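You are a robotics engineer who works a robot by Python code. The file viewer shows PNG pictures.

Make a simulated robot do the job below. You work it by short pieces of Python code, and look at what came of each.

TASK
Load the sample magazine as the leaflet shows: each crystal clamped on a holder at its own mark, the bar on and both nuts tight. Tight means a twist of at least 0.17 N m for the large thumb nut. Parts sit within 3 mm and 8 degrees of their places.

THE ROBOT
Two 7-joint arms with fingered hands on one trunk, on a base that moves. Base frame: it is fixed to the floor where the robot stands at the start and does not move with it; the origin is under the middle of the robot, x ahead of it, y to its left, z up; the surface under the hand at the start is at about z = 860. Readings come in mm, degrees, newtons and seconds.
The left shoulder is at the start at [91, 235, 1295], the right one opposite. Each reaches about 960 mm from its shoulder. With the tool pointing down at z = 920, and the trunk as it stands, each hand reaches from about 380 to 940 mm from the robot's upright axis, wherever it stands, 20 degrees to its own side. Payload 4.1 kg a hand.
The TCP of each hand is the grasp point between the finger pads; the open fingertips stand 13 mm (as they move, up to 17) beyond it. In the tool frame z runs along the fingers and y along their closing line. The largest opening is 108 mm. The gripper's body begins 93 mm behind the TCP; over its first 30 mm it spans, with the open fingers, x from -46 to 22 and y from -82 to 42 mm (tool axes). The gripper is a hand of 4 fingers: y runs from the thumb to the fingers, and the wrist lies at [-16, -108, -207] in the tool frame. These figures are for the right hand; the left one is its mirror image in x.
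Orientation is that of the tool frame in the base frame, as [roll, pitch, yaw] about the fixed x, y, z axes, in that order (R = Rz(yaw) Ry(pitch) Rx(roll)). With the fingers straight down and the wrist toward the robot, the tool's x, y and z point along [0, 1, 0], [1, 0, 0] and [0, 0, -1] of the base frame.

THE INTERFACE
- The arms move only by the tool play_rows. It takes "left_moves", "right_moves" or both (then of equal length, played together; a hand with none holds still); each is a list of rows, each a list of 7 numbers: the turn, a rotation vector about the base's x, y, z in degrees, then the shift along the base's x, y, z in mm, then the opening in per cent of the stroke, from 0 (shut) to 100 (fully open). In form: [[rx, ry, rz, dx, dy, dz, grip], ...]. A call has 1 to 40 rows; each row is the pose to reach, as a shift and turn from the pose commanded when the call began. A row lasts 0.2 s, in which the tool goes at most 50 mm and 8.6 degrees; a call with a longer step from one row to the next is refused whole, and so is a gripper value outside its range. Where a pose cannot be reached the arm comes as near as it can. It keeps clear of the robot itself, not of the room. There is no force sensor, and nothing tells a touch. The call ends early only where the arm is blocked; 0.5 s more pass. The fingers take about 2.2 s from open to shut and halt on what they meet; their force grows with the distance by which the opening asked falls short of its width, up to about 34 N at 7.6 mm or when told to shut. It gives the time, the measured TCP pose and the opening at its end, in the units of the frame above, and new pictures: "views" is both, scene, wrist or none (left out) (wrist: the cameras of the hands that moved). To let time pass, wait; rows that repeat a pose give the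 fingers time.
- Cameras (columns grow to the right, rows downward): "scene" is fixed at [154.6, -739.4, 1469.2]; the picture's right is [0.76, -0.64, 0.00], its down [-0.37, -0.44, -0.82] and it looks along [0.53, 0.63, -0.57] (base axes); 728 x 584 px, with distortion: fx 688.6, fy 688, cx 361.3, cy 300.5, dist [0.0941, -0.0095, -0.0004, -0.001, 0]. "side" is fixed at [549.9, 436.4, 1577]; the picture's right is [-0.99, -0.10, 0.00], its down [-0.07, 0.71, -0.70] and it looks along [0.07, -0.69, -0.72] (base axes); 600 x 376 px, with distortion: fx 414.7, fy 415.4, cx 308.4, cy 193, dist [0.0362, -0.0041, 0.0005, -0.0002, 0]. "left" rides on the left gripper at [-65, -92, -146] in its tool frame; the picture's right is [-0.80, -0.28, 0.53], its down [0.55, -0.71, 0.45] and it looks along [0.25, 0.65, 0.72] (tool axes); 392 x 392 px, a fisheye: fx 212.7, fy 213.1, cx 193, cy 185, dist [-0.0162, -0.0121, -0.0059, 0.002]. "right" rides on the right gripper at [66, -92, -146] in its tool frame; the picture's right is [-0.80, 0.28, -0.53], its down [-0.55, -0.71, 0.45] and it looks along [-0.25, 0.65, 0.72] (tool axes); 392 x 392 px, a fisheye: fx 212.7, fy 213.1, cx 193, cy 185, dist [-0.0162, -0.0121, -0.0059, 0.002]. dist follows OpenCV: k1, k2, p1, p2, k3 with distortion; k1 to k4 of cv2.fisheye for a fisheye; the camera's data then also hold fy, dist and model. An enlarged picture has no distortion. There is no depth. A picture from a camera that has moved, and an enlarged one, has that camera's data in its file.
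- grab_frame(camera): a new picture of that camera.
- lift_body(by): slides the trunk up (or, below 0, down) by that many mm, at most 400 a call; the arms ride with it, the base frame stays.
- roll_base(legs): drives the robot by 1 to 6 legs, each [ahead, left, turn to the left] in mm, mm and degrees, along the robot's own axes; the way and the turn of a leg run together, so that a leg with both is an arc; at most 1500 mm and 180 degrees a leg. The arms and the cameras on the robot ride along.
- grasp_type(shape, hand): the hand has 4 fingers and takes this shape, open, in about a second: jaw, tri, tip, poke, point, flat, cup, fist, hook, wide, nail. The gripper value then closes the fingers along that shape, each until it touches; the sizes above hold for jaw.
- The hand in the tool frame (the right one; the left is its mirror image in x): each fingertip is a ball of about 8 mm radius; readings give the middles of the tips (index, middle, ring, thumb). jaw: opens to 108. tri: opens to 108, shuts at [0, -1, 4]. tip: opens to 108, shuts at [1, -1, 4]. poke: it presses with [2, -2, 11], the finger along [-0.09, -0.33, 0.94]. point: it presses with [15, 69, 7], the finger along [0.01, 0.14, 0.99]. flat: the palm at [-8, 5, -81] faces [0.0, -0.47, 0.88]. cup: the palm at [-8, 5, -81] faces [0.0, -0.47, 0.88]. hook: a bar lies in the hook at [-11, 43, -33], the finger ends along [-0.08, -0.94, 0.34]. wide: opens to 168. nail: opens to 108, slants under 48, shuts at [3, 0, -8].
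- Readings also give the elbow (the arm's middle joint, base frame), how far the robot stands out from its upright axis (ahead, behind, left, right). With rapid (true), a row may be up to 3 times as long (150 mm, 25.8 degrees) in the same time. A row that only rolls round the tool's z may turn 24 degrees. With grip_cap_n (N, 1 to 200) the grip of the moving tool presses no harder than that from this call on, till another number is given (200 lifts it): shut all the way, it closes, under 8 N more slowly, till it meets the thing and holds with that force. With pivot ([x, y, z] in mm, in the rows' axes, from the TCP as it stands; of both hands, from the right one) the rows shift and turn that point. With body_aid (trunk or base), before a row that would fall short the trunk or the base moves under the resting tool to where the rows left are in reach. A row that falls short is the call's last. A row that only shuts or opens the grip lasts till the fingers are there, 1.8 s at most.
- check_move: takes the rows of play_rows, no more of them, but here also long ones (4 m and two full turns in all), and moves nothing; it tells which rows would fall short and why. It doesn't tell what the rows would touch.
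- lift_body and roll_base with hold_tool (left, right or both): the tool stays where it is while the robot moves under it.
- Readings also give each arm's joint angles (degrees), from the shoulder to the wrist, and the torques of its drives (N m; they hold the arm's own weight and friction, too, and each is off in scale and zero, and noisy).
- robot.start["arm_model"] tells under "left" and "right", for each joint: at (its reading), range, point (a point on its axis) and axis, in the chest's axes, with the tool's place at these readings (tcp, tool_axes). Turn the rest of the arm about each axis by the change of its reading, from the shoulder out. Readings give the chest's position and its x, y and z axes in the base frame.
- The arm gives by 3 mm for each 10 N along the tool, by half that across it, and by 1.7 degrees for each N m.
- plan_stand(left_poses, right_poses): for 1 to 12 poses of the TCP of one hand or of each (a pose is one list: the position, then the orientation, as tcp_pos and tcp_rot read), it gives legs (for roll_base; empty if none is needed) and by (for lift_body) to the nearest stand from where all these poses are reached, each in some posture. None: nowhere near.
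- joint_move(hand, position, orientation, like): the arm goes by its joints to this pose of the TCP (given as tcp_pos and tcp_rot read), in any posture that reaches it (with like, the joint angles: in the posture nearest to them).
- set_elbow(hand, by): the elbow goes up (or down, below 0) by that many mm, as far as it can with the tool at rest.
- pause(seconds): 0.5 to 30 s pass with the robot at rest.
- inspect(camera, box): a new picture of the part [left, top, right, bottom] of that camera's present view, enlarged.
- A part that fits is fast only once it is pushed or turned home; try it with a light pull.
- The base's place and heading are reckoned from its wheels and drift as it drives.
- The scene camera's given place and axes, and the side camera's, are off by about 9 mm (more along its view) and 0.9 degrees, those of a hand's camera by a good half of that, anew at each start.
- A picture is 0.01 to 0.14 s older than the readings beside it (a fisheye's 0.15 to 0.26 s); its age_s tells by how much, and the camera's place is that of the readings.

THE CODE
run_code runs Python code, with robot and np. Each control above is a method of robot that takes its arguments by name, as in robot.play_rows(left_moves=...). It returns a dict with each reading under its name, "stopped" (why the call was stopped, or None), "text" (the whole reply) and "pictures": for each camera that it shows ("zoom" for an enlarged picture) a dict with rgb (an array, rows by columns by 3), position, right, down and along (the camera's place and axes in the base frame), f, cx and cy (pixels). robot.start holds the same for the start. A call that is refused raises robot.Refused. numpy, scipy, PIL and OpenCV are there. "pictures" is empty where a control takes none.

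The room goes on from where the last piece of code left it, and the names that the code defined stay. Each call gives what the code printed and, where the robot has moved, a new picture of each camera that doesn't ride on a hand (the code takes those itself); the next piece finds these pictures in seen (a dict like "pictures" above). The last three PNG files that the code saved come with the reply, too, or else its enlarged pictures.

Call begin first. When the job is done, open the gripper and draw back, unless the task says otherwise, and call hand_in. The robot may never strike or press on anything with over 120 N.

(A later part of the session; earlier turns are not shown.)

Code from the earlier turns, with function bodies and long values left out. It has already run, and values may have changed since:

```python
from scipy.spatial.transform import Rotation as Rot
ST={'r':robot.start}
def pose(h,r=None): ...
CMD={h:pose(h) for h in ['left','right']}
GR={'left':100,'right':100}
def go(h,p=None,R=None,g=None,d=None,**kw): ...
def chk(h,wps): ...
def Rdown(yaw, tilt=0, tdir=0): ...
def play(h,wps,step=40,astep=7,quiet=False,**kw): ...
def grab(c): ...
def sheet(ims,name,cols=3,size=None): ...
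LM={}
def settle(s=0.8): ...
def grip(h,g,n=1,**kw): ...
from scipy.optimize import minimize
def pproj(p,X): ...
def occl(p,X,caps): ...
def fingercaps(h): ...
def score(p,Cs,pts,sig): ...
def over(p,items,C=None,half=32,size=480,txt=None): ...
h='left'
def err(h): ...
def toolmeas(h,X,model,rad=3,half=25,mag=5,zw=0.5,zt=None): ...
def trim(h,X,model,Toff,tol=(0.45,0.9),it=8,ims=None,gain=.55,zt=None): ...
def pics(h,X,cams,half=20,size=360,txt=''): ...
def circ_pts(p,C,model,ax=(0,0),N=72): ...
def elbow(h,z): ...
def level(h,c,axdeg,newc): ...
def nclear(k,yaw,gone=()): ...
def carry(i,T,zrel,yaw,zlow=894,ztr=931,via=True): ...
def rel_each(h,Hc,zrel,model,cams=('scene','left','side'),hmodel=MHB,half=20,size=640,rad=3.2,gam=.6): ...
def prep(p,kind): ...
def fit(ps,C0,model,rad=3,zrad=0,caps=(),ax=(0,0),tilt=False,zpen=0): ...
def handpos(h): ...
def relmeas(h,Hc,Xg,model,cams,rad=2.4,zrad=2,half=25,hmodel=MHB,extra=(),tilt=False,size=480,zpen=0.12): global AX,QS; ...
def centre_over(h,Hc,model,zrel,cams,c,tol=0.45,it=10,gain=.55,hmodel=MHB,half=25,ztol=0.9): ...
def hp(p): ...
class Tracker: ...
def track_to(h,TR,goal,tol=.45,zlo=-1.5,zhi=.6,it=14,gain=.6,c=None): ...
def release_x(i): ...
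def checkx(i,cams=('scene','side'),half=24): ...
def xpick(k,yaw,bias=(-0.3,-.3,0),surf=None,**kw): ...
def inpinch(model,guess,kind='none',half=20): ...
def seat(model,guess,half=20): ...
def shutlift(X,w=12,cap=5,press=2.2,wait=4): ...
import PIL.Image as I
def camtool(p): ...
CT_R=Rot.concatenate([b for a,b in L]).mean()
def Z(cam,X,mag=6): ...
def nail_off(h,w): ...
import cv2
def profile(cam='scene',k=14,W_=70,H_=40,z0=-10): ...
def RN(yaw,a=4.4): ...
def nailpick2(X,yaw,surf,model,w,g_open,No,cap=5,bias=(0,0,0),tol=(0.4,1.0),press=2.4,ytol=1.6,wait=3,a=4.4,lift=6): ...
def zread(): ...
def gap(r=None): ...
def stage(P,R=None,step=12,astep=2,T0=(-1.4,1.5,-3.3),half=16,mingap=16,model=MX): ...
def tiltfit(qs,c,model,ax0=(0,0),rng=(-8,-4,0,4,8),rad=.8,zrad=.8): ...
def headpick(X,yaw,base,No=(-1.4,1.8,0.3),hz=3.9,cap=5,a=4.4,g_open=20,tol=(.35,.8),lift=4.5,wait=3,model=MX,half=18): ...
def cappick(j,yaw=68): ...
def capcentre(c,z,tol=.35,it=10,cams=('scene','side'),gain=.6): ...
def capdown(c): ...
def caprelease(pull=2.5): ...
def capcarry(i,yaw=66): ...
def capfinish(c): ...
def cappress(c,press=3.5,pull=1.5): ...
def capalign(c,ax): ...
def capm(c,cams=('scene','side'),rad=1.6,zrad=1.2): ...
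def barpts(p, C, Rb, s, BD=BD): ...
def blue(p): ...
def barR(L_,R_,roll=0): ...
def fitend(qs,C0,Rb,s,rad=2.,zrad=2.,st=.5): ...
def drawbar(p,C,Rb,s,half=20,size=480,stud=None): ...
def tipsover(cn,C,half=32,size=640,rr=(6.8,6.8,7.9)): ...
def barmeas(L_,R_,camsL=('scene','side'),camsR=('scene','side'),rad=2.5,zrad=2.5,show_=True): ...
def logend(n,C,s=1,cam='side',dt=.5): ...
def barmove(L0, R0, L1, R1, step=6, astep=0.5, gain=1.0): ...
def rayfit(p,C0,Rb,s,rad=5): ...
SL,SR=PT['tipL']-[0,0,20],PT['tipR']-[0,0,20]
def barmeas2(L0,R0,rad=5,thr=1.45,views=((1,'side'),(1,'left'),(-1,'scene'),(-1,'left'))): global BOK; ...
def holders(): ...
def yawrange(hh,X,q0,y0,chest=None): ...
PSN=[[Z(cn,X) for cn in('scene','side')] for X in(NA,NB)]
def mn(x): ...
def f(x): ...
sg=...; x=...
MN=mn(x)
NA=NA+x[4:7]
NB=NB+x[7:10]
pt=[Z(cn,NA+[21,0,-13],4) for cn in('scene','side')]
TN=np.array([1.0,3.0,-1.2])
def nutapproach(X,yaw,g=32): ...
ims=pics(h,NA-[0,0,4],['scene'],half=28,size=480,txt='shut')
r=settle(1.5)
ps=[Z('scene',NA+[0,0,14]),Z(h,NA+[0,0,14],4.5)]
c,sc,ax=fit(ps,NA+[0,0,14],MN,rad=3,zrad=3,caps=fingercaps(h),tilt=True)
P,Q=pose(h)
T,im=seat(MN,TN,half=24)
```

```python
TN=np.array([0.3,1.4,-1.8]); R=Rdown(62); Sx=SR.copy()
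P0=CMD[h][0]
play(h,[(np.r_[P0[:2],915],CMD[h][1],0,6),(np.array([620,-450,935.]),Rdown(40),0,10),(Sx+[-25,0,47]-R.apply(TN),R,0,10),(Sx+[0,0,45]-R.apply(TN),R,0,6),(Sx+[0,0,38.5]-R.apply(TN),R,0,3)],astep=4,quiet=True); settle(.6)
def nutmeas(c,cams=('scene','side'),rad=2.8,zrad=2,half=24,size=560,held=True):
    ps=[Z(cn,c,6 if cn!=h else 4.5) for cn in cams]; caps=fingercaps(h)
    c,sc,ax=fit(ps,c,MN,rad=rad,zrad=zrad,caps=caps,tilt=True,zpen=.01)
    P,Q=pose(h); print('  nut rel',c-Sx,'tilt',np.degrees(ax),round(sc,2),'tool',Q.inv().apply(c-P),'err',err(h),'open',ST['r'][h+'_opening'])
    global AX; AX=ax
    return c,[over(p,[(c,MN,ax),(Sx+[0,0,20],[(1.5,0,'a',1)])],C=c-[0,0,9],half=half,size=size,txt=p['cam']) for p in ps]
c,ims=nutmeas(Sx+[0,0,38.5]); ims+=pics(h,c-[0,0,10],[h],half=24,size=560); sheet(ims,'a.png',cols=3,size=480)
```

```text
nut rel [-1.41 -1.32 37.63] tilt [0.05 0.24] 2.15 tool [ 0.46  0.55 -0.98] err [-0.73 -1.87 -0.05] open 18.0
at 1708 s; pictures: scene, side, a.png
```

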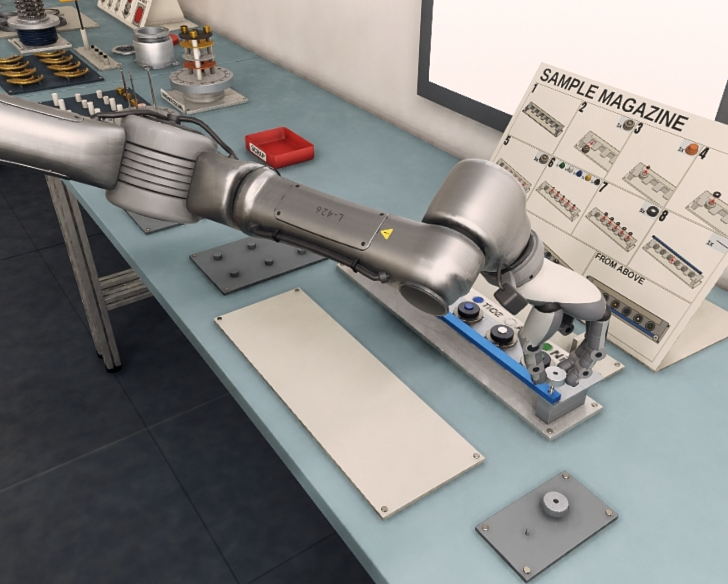

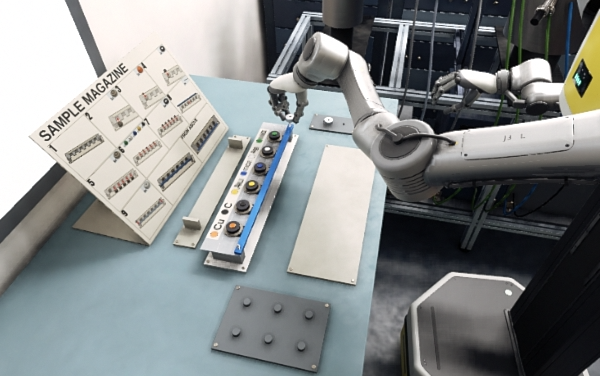

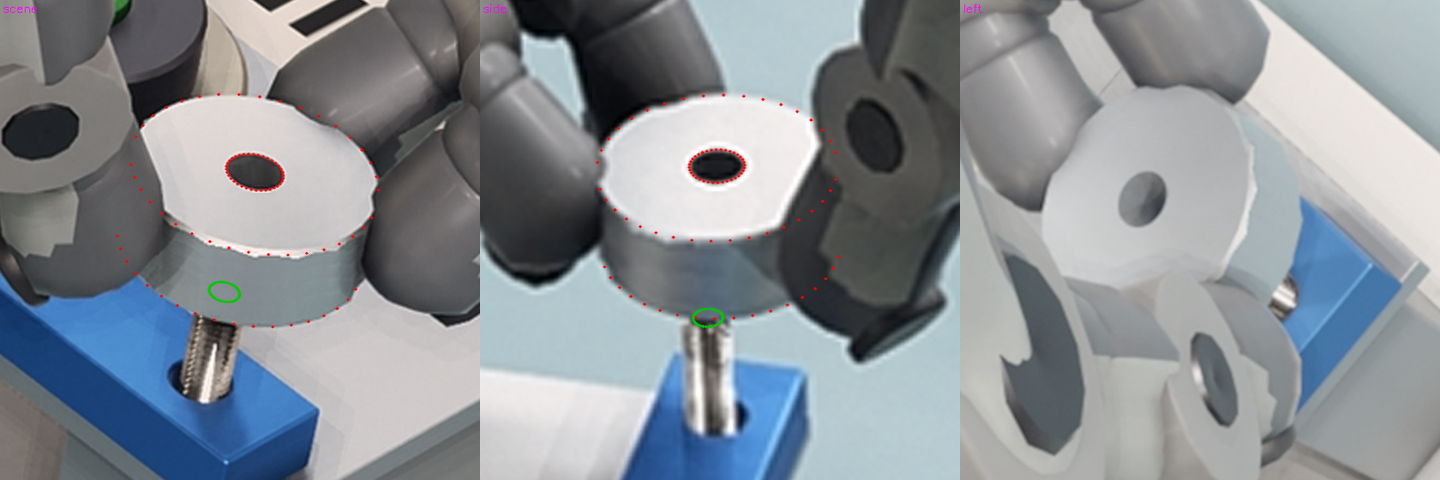

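```python
def nutcentre(c,z,tol=.4,it=10,cams=('scene','side')):
    goal=Sx+[0,0,z]
    for k in range(it):
        e=goal-c
        if np.hypot(*e[:2])<tol and abs(e[2])<.8 and k>0: return c,ims,True
        d=e*(.85 if np.linalg.norm(e)>1.5 else .5); go(h,d=d,step=1.2,quiet=True); settle(.5); c,ims=nutmeas(c+d,cams,rad=1.6,zrad=1.2)
    return c,ims,False
c,ims,ok=nutcentre(c,35.3); print(ok)
if np.hypot(*(c-Sx)[:2])<.8:
    for k in range(4):
        z0=c[2]; go(h,d=[0,0,-2],step=1,quiet=True); settle(.5); c,ims=nutmeas(c-[0,0,1],rad=1.6,zrad=2)
        if z0-c[2]<.6: break
sheet(ims,'a.png',cols=2)
```

```text
nut rel [-0.73 -1.26 35.01] tilt [-0.19 -1.19] 2.14 tool [-0.25  1.01  0.04] err [-1.33 -2.09  0.33] open 18.1
  nut rel [-0.48 -1.67 35.75] tilt [-1.12 -0.69] 2.09 tool [-0.23  1.06 -0.9 ] err [-1.5  -3.12 -0.02] open 18.0
  nut rel [ 0.72 -0.07 34.84] tilt [-1.42 -0.85] 2.07 tool [0.85 1.4  0.22] err [-1.5  -3.74  0.56] open 18.1
  nut rel [-0.36 -0.71 35.51] tilt [-0.78 -1.01] 2.09 tool [-0.5   2.13 -1.66] err [-2.24 -2.88 -0.87] open 18.9
  nut rel [ 0.02  1.53 34.66] tilt [-0.9  -0.93] 2.12 tool [-0.11  0.65 -0.61] err [-0.92 -2.03 -0.56] open 18.2
  nut rel [ 0.66 -0.54 35.21] tilt [ 0.33 -1.29] 2.09 tool [-0.54  1.04 -1.25] err [-0.41 -2.23 -1.2 ] open 18.4
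  nut rel [ 0.18 -0.3  35.56] tilt [ 0.51 -2.78] 2.1 tool [-0.7   1.5   0.09] err [-0.88 -1.9   0.45] open 17.4
True
  nut rel [ 0.62 -0.18 33.56] tilt [ 0.95 -2.99] 2.07 tool [-0.32  1.11 -1.3 ] err [-0.28 -2.3  -0.95] open 18.9
  nut rel [ 0.09  0.36 33.14] tilt [ 0.21 -3.81] 2.07 tool [-0.17  0.89 -1.29] err [-0.68 -2.    0.65] open 19.0
at 1720 s; pictures: scene, side, a.png
```

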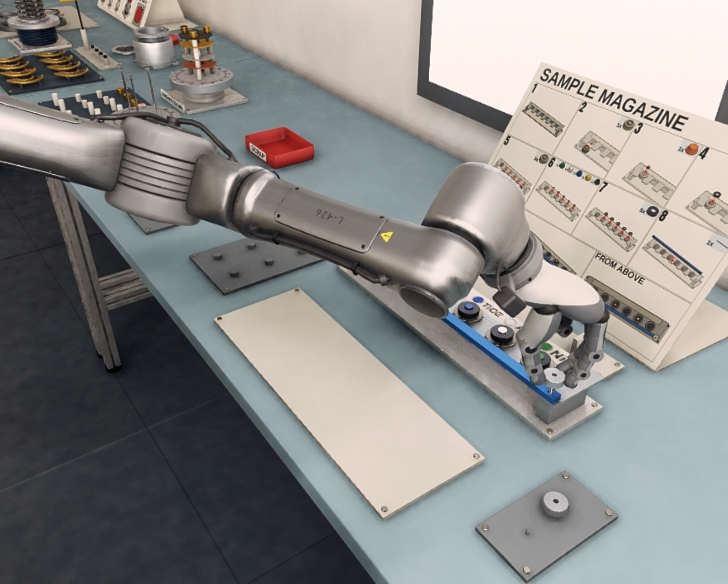

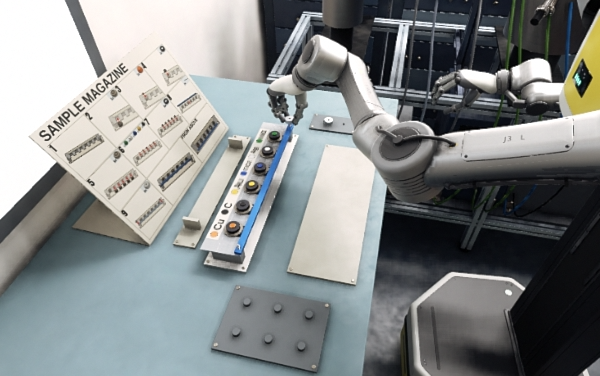

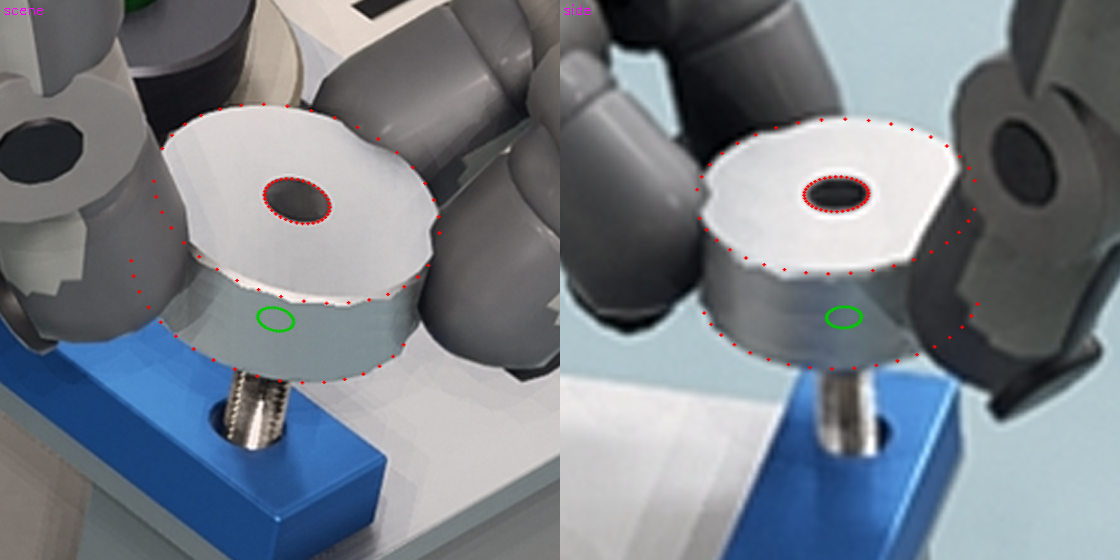

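```python
def nutbot(c,ax): return c-13.5*np.r_[ax,1.]
level(h,c,np.degrees(AX),Sx+[0,0,33.6]); c,ims=nutmeas(Sx+[0,0,33.3],rad=1.6,zrad=1.6); print('bottom',nutbot(c,AX)-Sx)
for k in range(4):
    e=(Sx-nutbot(c,AX))[:2]; z0=c[2]
    go(h,d=[*(e*.6),-1.5],step=1,quiet=True); settle(.5); c,ims=nutmeas(c-[0,0,.8],rad=1.6,zrad=2); print('bottom',nutbot(c,AX)-Sx)
    if z0-c[2]<.4 and k>0: break
sheet(ims,'a.png',cols=2)
```

```text
nut rel [-0.94 -1.2  33.22] tilt [ 0.01 -1.18] 2.07 tool [-0.02  0.43 -1.35] err [-1.29 -3.5   0.36] open 19.3
bottom [-0.94 -0.92 19.72]
  nut rel [ 0.03  0.55 31.  ] tilt [0.28 2.45] 2.02 tool [ 0.01  0.6  -1.43] err [-1.06 -2.26 -0.44] open 20.0
bottom [-0.04 -0.03 17.5 ]
  nut rel [ 0.05 -0.13 28.67] tilt [-0.32  0.2 ] 1.99 tool [-0.29  0.9  -1.78] err [-1.18 -2.57 -1.64] open 20.0
bottom [ 0.13 -0.18 15.17]
  nut rel [-0.05 -0.01 26.9 ] tilt [-0.88  0.2 ] 2.05 tool [-0.11  0.57 -0.53] err [-1.   -2.78 -0.64] open 20.0
bottom [ 0.15 -0.05 13.4 ]
  nut rel [-0.1   0.27 26.58] tilt [-1.    0.94] 2.04 tool [-0.01  0.81 -0.5 ] err [-1.21 -2.51  0.56] open 19.4
bottom [ 0.13  0.05 13.08]
at 1727 s; pictures: scene, side, a.png
```

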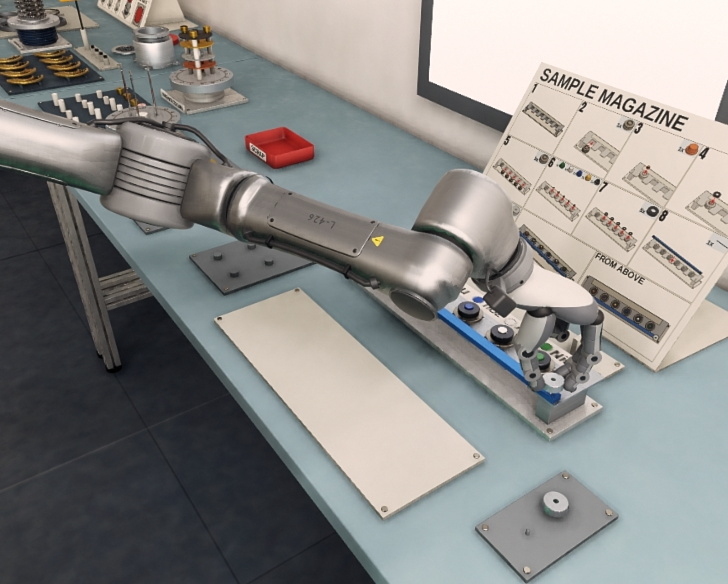

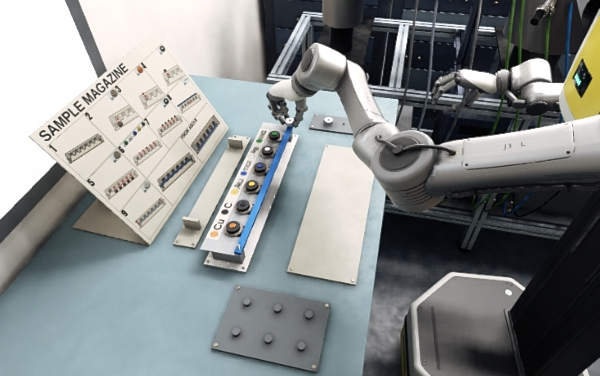

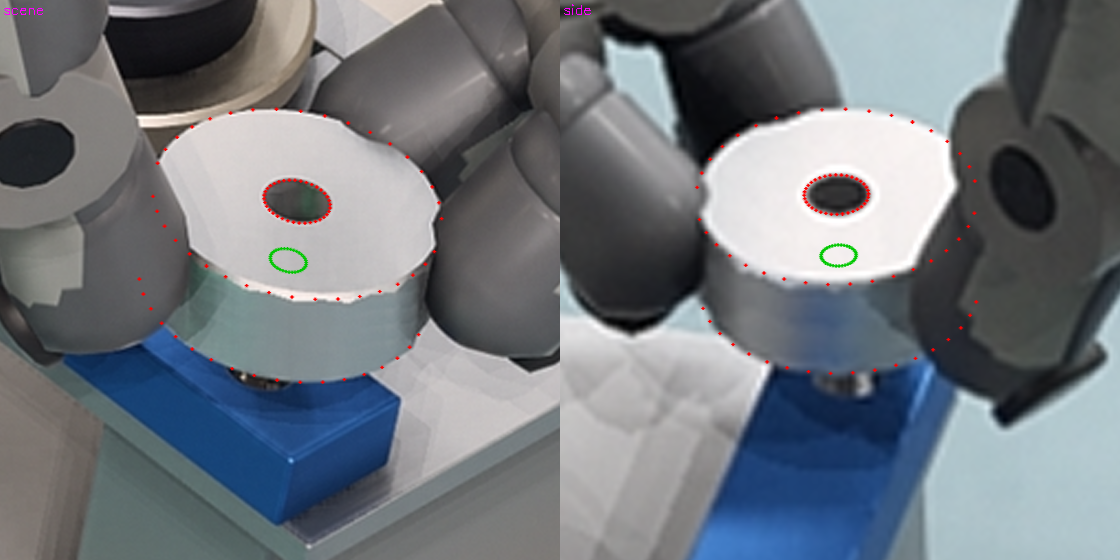

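```python
go(h,d=[0,0,-1.5],step=1,quiet=True); settle(.5); c,ims=nutmeas(c-[0,0,.5],rad=1.2,zrad=2)
print(ST['r']['left_joint torques'],CMD[h][1].as_euler('xyz',degrees=True),CMD[h][1].inv().apply(c-CMD[h][0]))
def turn(deg,dz=0,astep=8,g=None,C=None):
    # turn the commanded pose about the vertical through the commanded nut centre
    P,R=CMD[h]; C=P+R.apply(TN) if C is None else C; n=max(1,int(np.ceil(abs(deg)/astep))); w=[]
    for k in range(1,n+1):
        Q=Rot.from_euler('z',deg*k/n,degrees=True); w.append((C+Q.apply(P-C)+[0,0,dz*k/n],Q*R,GR[h] if g is None else g))
    return play(h,w,step=50,astep=8.5,quiet=True)
TN=np.array([0,.8,-1.0])
turn(-50,dz=-.2,astep=5); settle(.6); c,ims2=nutmeas(c,cams=('scene',h),rad=1.2,zrad=2); print(ST['r']['left_joint torques'])
sheet(ims+ims2,'a.png',cols=4,size=360)
```

```text
nut rel [ 0.33  0.18 25.01] tilt [-0.46 -0.75] 2.11 tool [-0.2   0.04 -0.75] err [-0.01 -2.81  0.26] open 19.3
[22.77, -0.23, 8.18, 3.85, -1.55, 0.72, 0.12] [178.03   3.25  61.94] [-2.7   1.36 -0.83]
  nut rel [-0.42 -0.24 25.65] tilt [-0.25 -0.2 ] 1.21 tool [-1.16  0.2  -1.43] err [-0.3  -3.44  0.36] open 18.0
[23.84, 2.37, 7.19, 3.18, -0.48, 0.53, 0.16]
at 1732 s; pictures: scene, side, a.png
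```

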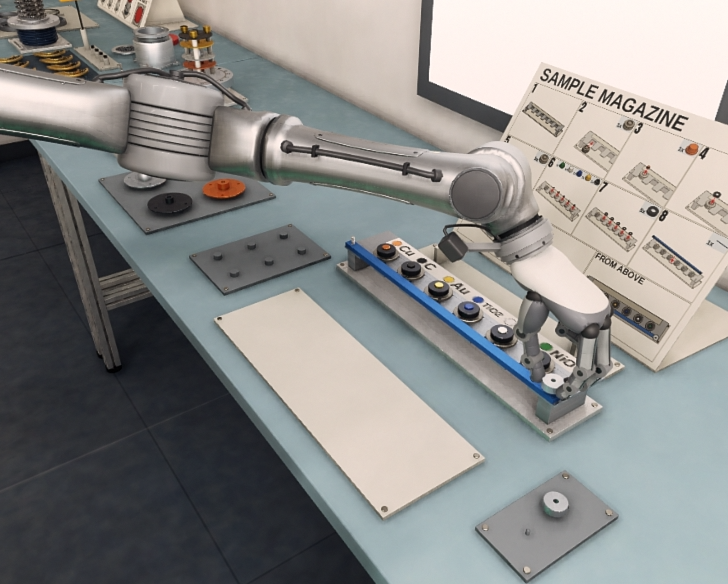

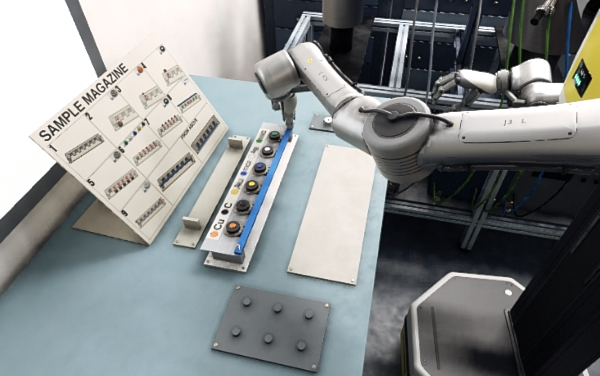

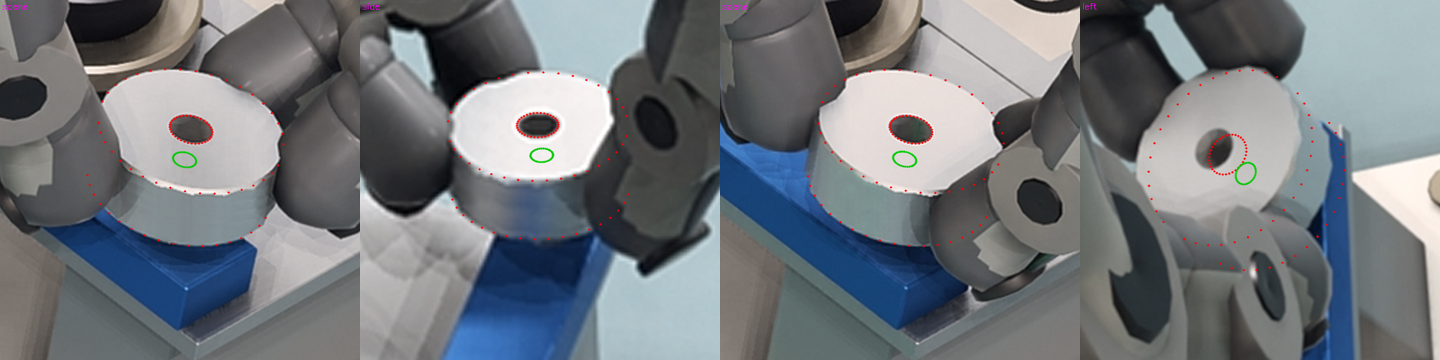

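```python
turn(50,astep=5); settle(.5); c,ims=nutmeas(Sx+[0,0,25],rad=1.2,zrad=2)
stall=0
for k in range(6):
    z0=c[2]; go(h,d=[0,0,-1.2],step=.6,quiet=True); settle(.5); c,ims=nutmeas(c-[0,0,.5],rad=1.2,zrad=1.6)
    stall=stall+1 if z0-c[2]<.3 else 0
    if stall>=2: break
sheet(ims,'a.png',cols=2)
```

```text
nut rel [ 0.25  0.19 25.  ] tilt [-0.27 -0.55] 2.12 tool [-0.04 -0.13 -0.56] err [-0.01 -3.01  0.66] open 17.6
  nut rel [ 0.27  0.2  24.98] tilt [-0.49 -0.53] 2.09 tool [-0.31  0.71 -1.09] err [-0.61 -2.41  1.26] open 18.3
  nut rel [ 0.28  0.2  24.97] tilt [-0.55 -0.54] 2.1 tool [-0.4   0.55 -1.18] err [-0.41 -2.41  2.36] open 17.7
at 1738 s; pictures: scene, side, a.png
```

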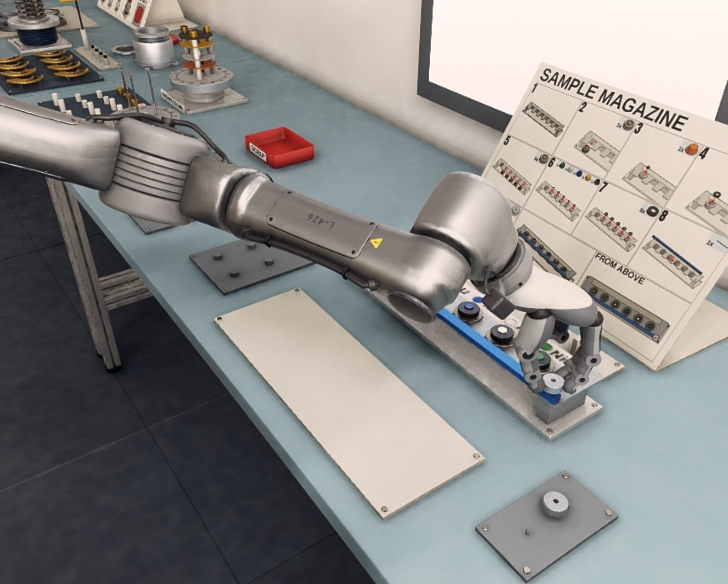

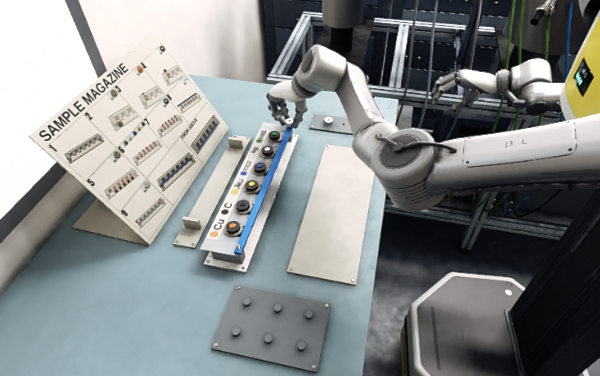

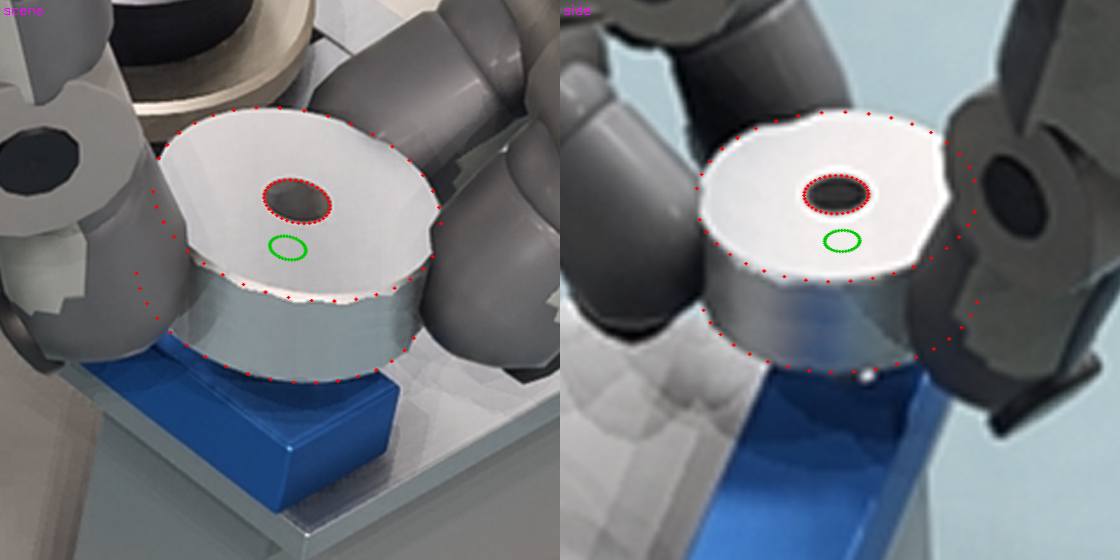

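```python
TN=np.array([-.2,.7,-.7]); BIAS=np.array([-.5,-2.4,0])
def npose(z,yaw):
    R=Rdown(yaw); return Sx+[0,0,z]-BIAS-R.apply(TN),R
def sweep(z0,y0,z1,y1,g,astep=8):
    n=int(np.ceil(abs(y1-y0)/astep)); return play(h,[(*npose(z0+(z1-z0)*k/n,y0+(y1-y0)*k/n),g) for k in range(1,n+1)],step=50,astep=8.5,quiet=True)
def nutz(z,cams=('scene',),xy=(0.2,0.1)):
    C=Sx+[*xy,z]; ps=[Z(cn,C) for cn in cams]; caps=fingercaps(h); pts=[]
    for p in ps:
        X,T,W_=circ_pts(p,C,MN); pts.append((X,T,W_*occl(p,C+X,caps)+1e-9))
    zz=np.arange(-2.5,2.5,.02); s=sum(score(p,C+np.c_[0*zz,0*zz,zz],q,1.2) for p,q in zip(ps,pts)); k=np.argmax(s)
    return z+zz[k],s[k]/len(ps),ps
go(h,d=[0,0,1.6],step=.8,quiet=True); turn(-52,dz=-.2,astep=6); settle(.5); print(nutz(25)[:2],err(h))
grip(h,29); go(h,*npose(25,10),step=2,astep=2,quiet=True); settle(.5); print('open',nutz(25)[:2],err(h))
sweep(25,10,25,100,29); settle(.5); print(err(h),ST['r']['left_joint angles'])
T,c,sc,im=toolmeas(h,Sx+[0,0,25],MN); print(T,sc)
grip(h,0,grip_cap_n=12); r=settle(.5); print(r[h+'_opening'],err(h))
sweep(24.4,100,24.2,10,0,astep=6); r=settle(.5); z,sc,ps=nutz(25); print('z',z,sc,err(h),r['left_joint torques'])
sheet([im,over(ps[0],[(Sx+[.2,.1,z],MN)],C=Sx+[0,0,18],half=26)],'a.png',cols=2)
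```

```text
(np.float64(25.040000000000003), np.float64(2.070911715331447)) [-0.47 -1.75 -0.24]
open (np.float64(25.040000000000003), np.float64(2.019102257023975)) [-0.88 -2.1  -0.25]
[-1.08 -3.35  0.05] [75.4, -5.9, -81.0, 56.9, 36.2, -79.3, 96.3]
[ 0.89  2.23 -0.67] 1.4375636635723816
18.7 [-1.58 -0.45  0.15]
z 24.840000000000003 2.0782511934550834 [-2.28 -0.9   0.75] [24.72, 4.47, 7.59, 0.59, -0.83, 0.58, 0.21]
at 1754 s; pictures: scene, side, a.png
```

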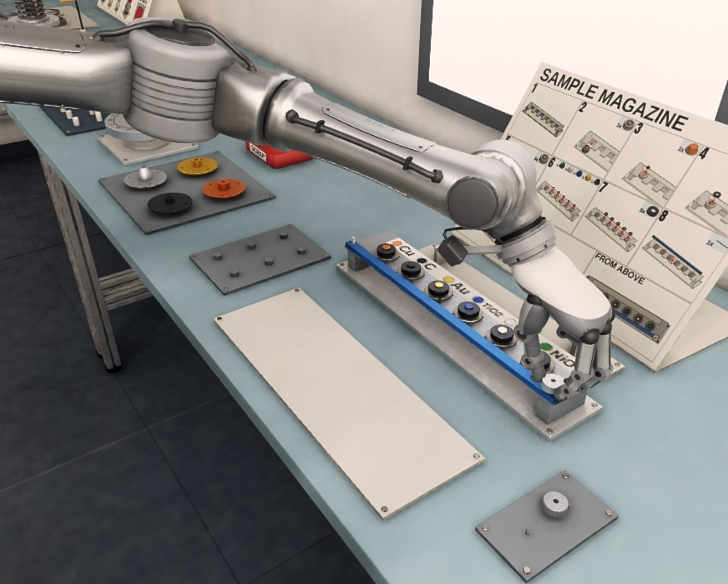

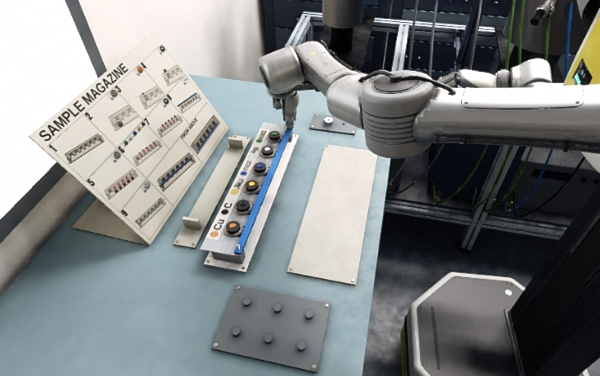

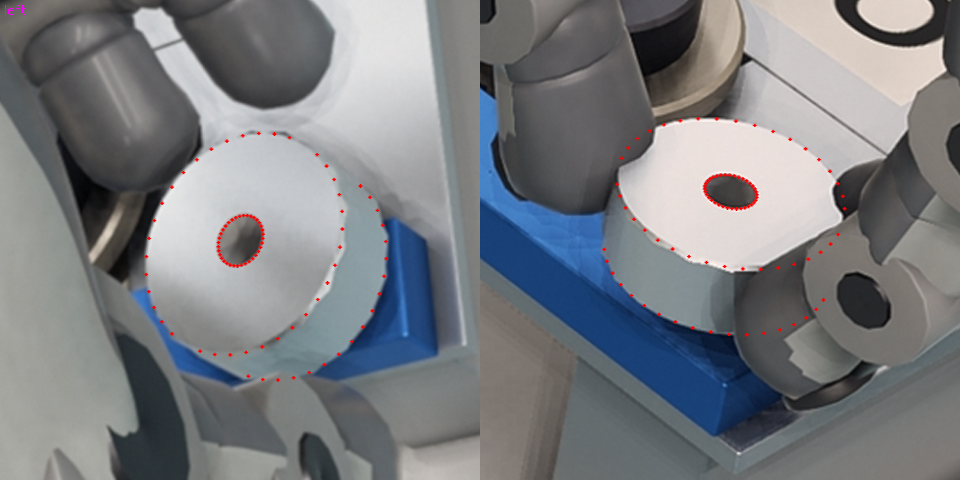

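```python
BIAS=np.array([-1.2,-1.8,0])
def stroke(z,y0=100,y1=10,cap=12,cams=('scene',),gopen=28,astep=7.5,ymid=None):
    yn=np.degrees(np.arctan2(*CMD[h][1].apply([1,0,0])[[1,0]]))
    grip(h,gopen)
    if ymid is not None and ST['r'][h+'_elbow'][2]>ymid[1]+40:
        sweep(z,yn,z,ymid[0],gopen); elbow(h,ymid[1]); yn=ymid[0]
    sweep(z,yn,z,y0,gopen)
    r=grip(h,0,grip_cap_n=cap); o=r[h+'_opening']
    sweep(z-.2,y0,z-.2-.8*(y0-y1)/360,y1,0,astep=astep); r=settle(.5); z1,sc,ps=nutz(z-.2,cams)
    dy=np.degrees((pose(h)[1]*CMD[h][1].inv()).as_rotvec())
    print('z %.2f dz %.2f sc %.2f open %.1f/%.1f'%(z1,z1-z,sc,o,r[h+'_opening']),'rot err',np.round(dy,2),'err',err(h),'t7',r['left_joint torques'][4:],'elb',r[h+'_elbow'][2])
    return z1,sc,ps
z=24.84
for k in range(8):
    z1,sc,ps=stroke(z)
    if sc<1.3 or abs(z1-z)>.6: print('odd'); break
    z=z1
sheet([over(ps[0],[(Sx+[.2,.1,z],MN)],C=Sx+[0,0,18],half=26)],'a.png',cols=1)
```

```text
z 24.64 dz -0.20 sc 2.09 open 16.2/14.2 rot err [0.18 0.13 0.1 ] err [-1.18 -3.1  -1.69] t7 [-1.59, 1.43, 0.05] elb 1235.8
z 24.46 dz -0.18 sc 2.06 open 19.4/17.7 rot err [-0.06 -0.21  0.1 ] err [-1.38 -0.2  -0.59] t7 [-1.62, 1.84, 0.0] elb 1241.8
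z 24.22 dz -0.24 sc 2.12 open 18.2/15.8 rot err [-0.13  0.18  0.4 ] err [-1.08 -2.4  -0.71] t7 [-1.07, 1.13, 0.18] elb 1244.2
z 24.04 dz -0.18 sc 2.11 open 15.1/15.0 rot err [0.06 0.21 0.3 ] err [-2.58 -2.   -0.07] t7 [-1.73, 1.91, -0.05] elb 1241.8
z 23.84 dz -0.20 sc 2.12 open 19.7/17.5 rot err [-0.21  0.06 -0.1 ] err [-1.78 -2.5  -0.39] t7 [-1.37, 1.62, 0.02] elb 1240.0
z 23.64 dz -0.20 sc 2.07 open 18.2/17.1 rot err [-0.12  0.08  0.3 ] err [-1.48 -1.5   0.31] t7 [-0.94, 1.44, 0.18] elb 1241.7
z 23.46 dz -0.18 sc 2.10 open 18.5/16.7 rot err [0.  0.  0.2] err [-2.98 -4.6   0.31] t7 [-1.3, 1.54, 0.0] elb 1243.5
z 23.24 dz -0.22 sc 2.16 open 17.9/15.2 rot err [-0.15  0.28  0.  ] err [-1.88 -2.5   0.89] t7 [-1.47, 1.64, 0.02] elb 1243.4
at 1829 s; pictures: scene, side, a.png
```

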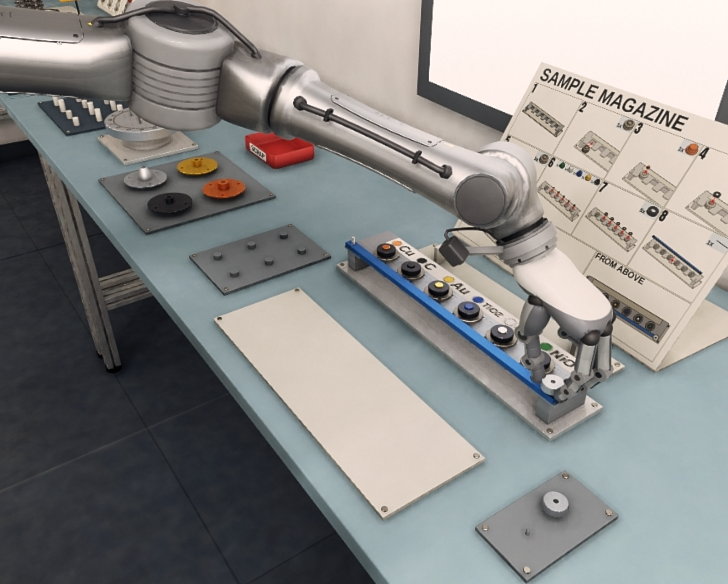

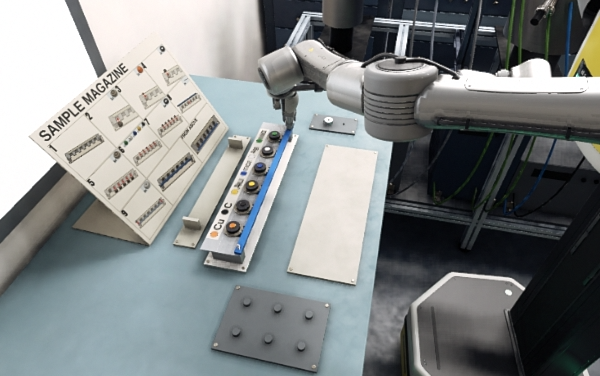

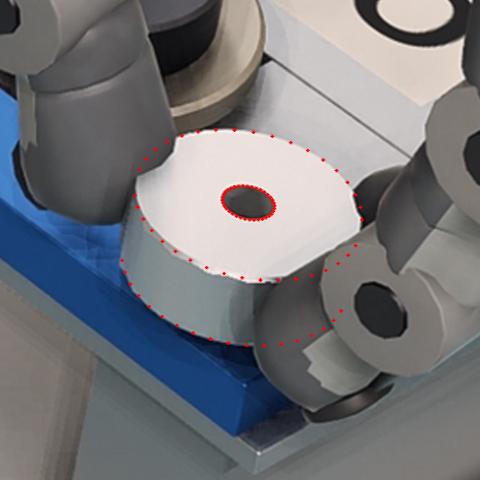

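```python
for k in range(11):
    z1,sc,ps=stroke(z)
    if sc<1.3 or abs(z1-z)>.6: print('odd'); break
    d=z1-z; z=z1
    if d>-.11: break
print(ST['r'][h+'_fingertips'])
sheet([over(ps[0],[(Sx+[.2,.1,z],MN)],C=Sx+[0,0,16],half=26)],'a.png',cols=1)
```

```text
z 23.04 dz -0.20 sc 2.15 open 17.8/17.0 rot err [ 0.04 -0.2   0.3 ] err [-1.98 -2.3   0.61] t7 [-1.58, 1.22, -0.08] elb 1241.9
z 22.84 dz -0.20 sc 2.14 open 16.0/15.2 rot err [0.1  0.02 0.1 ] err [-0.98 -2.6  -0.69] t7 [-1.59, 1.44, -0.05] elb 1244.0
z 22.64 dz -0.20 sc 2.20 open 18.4/17.1 rot err [-0.23  0.16  0.4 ] err [-1.18 -1.7  -0.49] t7 [-1.36, 1.52, 0.03] elb 1242.1
z 22.44 dz -0.20 sc 2.11 open 19.9/17.4 rot err [0.1  0.02 0.4 ] err [-1.88 -1.7  -0.39] t7 [-1.64, 1.89, -0.01] elb 1242.6
z 22.26 dz -0.18 sc 2.08 open 19.0/17.7 rot err [0.  0.  0.3] err [-2.98 -2.1   0.21] t7 [-1.19, 1.44, 0.1] elb 1245.3
z 22.04 dz -0.22 sc 2.01 open 19.8/16.8 rot err [0.  0.  0.1] err [-1.48 -2.3  -0.61] t7 [-1.62, 1.81, -0.01] elb 1244.2
z 21.88 dz -0.16 sc 1.90 open 15.6/14.7 rot err [0.28 0.15 0.3 ] err [-2.78 -1.5   0.51] t7 [-1.89, 1.64, -0.09] elb 1246.2
z 21.80 dz -0.08 sc 1.90 open 16.5/16.7 rot err [-0.08 -0.12  0.3 ] err [ 1.02 -1.1  -0.43] t7 [-0.25, 1.09, 0.2] elb 1240.4
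[[-8.3, 18.1, 4.0], [9.0, 11.9, 2.4], [26.8, -3.0, -71.1], [-0.6, -16.9, 3.1]]
at 1906 s; pictures: scene, side, a.png
```

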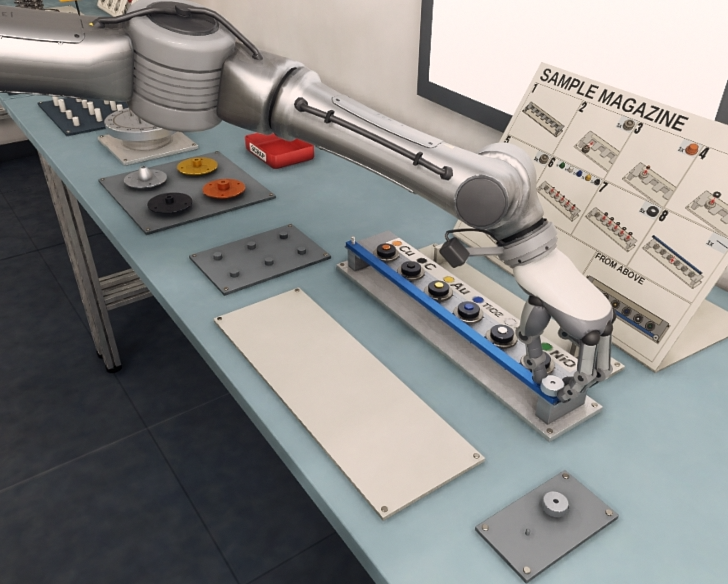

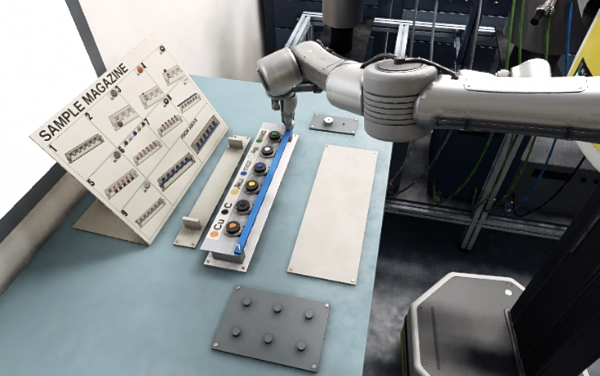

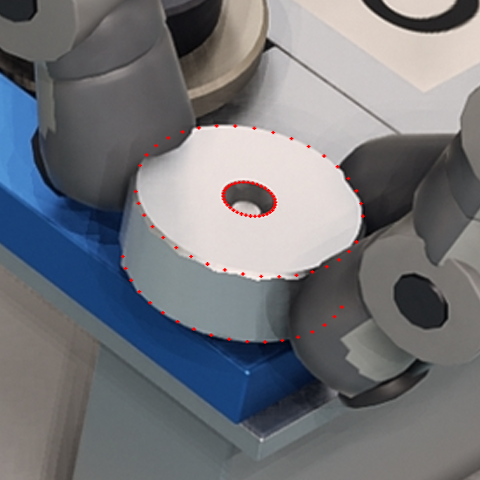

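```python
zR=21.8
def polar(z,dz=0,r0=10.5,r1=14,cn='scene'):
    C=Sx+[.2,.1,z+dz]; p=Z(cn,C); th=np.radians(np.arange(0,360,.25)); rr=np.linspace(r0,r1,70)
    X=C+np.stack([rr[:,None]*np.cos(th),rr[:,None]*np.sin(th),np.zeros((70,len(th)))],-1); uv=pproj(p,X).astype(np.float32)
    return cv2.remap(p['rgb'],uv[...,0],uv[...,1],cv2.INTER_CUBIC)
def nutpic(z,yaw=10):
    grip(h,28); go(h,*npose(z+30,yaw),step=8,quiet=True); settle(.5)
    im=np.vstack([polar(z-.3),polar(z,dz=-9.7)]); go(h,*npose(z,yaw),step=6,quiet=True); return im
def yawerr():
    P,Q=pose(h); p=grab(h); Q2=Rot.from_matrix(np.c_[p['right'],p['down'],p['along']])*CT_R.inv()
    return np.mean([np.degrees((q*CMD[h][1].inv()).as_rotvec())[2] for q in(Q,Q2)])
def twistrun(z,y0,n,g,cap,dy=8):
    grip(h,28); yn=np.degrees(np.arctan2(*CMD[h][1].apply([1,0,0])[[1,0]])); sweep(z,yn,z,y0,28)
    if g==0: grip(h,0,grip_cap_n=cap)
    settle(.5); out=[yawerr()]
    for k in range(n):
        sweep(z,y0-dy*k,z,y0-dy*(k+1),g,astep=2.7); r=settle(.5); out.append(yawerr())
        if g==0: print('   ',round(out[-1],2),r[h+'_opening'],np.array(r[h+'_fingertips'])[[0,1,3]].ravel(),err(h),r['left_joint torques'][4:])
    print('yaw lag',np.round(out,2),'mean of last',round(np.mean(out[2:]),2)); return out
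pol=[nutpic(zR)]
free=twistrun(zR,66,6,28,12)
t24=twistrun(zR,66,6,0,24)
grip(h,28); sweep(zR,18,zR,10,28); pol.append(nutpic(zR)); print(nutz(zR)[:2])
I.fromarray(np.vstack(pol)).save('a.png')
```

```text
yaw lag [0.22 0.34 0.48 0.41 0.37 0.34 0.36] mean of last 0.39
    0.31 14.0 [-11.4  12.8   3.8  10.1  14.    4.2   0.2 -16.6   2.3] [-0.82 -2.31 -1.95] [-1.84, 0.28, 0.1]
    0.44 14.5 [-11.4  12.8   3.8  10.1  14.    4.2   0.2 -16.6   2.3] [-0.8  -2.38 -1.95] [-1.81, 0.68, 0.06]
    0.38 14.5 [-10.2  13.2   3.9  10.7  13.1   3.4   0.2 -17.7   2.6] [-0.69 -2.53 -1.95] [-1.68, 0.8, -0.04]
    0.34 13.9 [-10.2  13.2   3.9  10.7  13.1   3.4   1.5 -17.9   3.3] [-1.58 -3.27 -0.75] [-1.82, 1.33, -0.05]
    0.6 13.7 [-10.2  13.2   3.9  10.7  13.1   3.4   0.5 -18.    2.6] [-1.88 -3.09 -0.95] [-1.67, 1.62, -0.06]
    0.47 13.7 [ -9.5  14.1   4.4  10.7  13.1   3.4   0.9 -17.3   3.2] [-1.78 -3.1  -0.65] [-2.01, 2.17, -0.17]
yaw lag [-0.04  0.31  0.44  0.38  0.34  0.6   0.47] mean of last 0.45
(np.float64(21.840000000000003), np.float64(1.8932391532014365))
at 1944 s; pictures: scene, side, a.png
```

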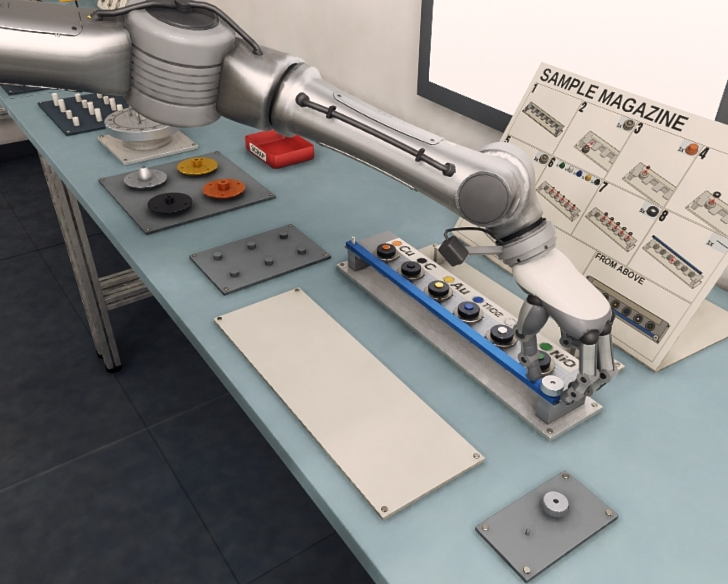

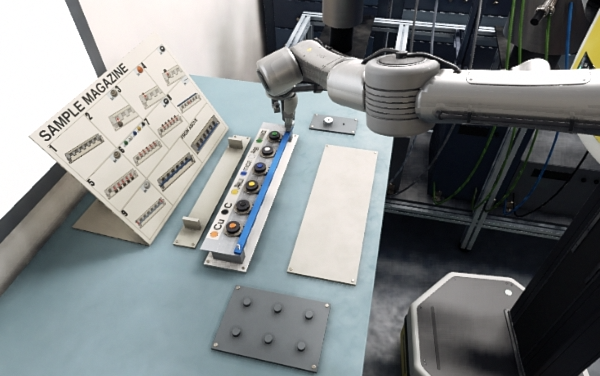

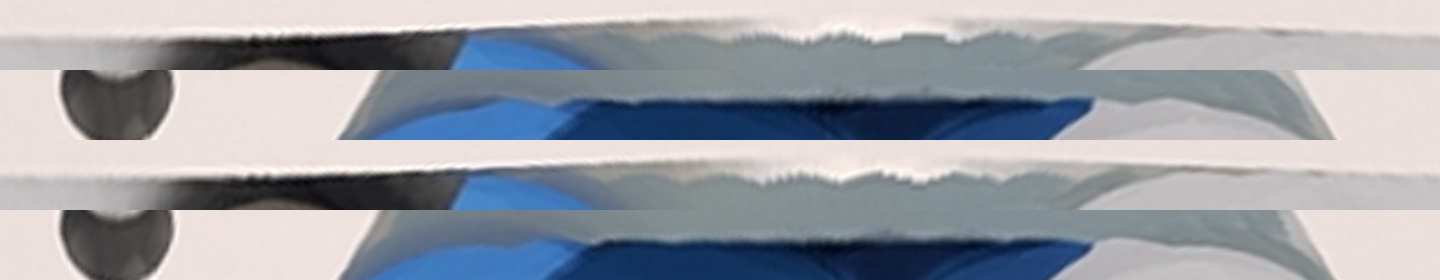

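```python
def steprun(z,y0,n,cap,dy=5,th0=600,th1=1150):
    grip(h,28); yn=np.degrees(np.arctan2(*CMD[h][1].apply([1,0,0])[[1,0]])); sweep(z,yn,z,y0,28)
    settle(.5); st=[polar(z-.3)]
    grip(h,0,grip_cap_n=cap); settle(.8); st.append(polar(z-.3)); print(round(yawerr(),2),ST['r'][h+'_opening'])
    for k in range(n):
        sweep(z,y0-dy*k,z,y0-dy*(k+1),0,astep=2.5); r=settle(.5); st.append(polar(z-.3))
        print('   ',round(yawerr(),2),r[h+'_opening'],np.array(r[h+'_fingertips'])[[0,1,3]].ravel(),err(h),r['left_joint torques'][4:])
    grip(h,28); settle(.5); st.append(polar(z-.3))
    return cv2.resize(np.vstack([s[10:60,th0:th1] for s in st]),None,fx=2,fy=1.6)
I.fromarray(steprun(zR,56,8,24)).save('a.png')
```

```text
0.34 17.0
    0.4 15.3 [ -9.4  13.8   3.6   9.4  13.3   3.3   0.5 -17.9   3.1] [-1.49 -2.27  0.15] [-1.42, 0.62, 0.04]
    0.47 15.1 [-10.   13.    3.7  11.2  13.8   2.9   0.2 -17.    2.9] [-1.94 -2.4   0.15] [-1.62, 0.23, -0.02]
    0.36 15.7 [ -9.2  14.2   4.6   8.6  13.3   3.4   1.7 -17.3   3. ] [-2.6  -2.73  0.35] [-1.51, 0.3, -0.14]
    0.11 15.7 [ -9.   15.    4.    9.7  12.6   3.5   0.  -17.9   1.9] [ 0.54 -1.86 -0.65] [-1.26, 0.75, 0.11]
    0.06 15.2 [ -8.5  15.3   4.8   9.7  12.6   3.5   0.  -17.9   1.9] [ 0.88 -1.58 -0.65] [-1.27, 1.06, 0.03]
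    0.32 15.0 [-11.4  14.6   2.8   9.9  11.1   3.1   0.  -16.1   1.4] [ 1.62 -1.29  0.35] [-1.27, 1.42, 0.06]
    0.44 15.4 [ -9.1  14.9   4.1   9.8  12.3   3.4  -0.1 -18.3   2.1] [ 0.26 -2.3  -0.15] [-0.91, 1.09, 0.01]
    0.47 15.8 [-11.   14.5   3.5   9.8  12.3   3.4  -0.1 -18.3   2.1] [ 0.59 -1.8  -0.45] [-0.77, 0.84, 0.01]
at 1962 s; pictures: scene, side, a.png
```

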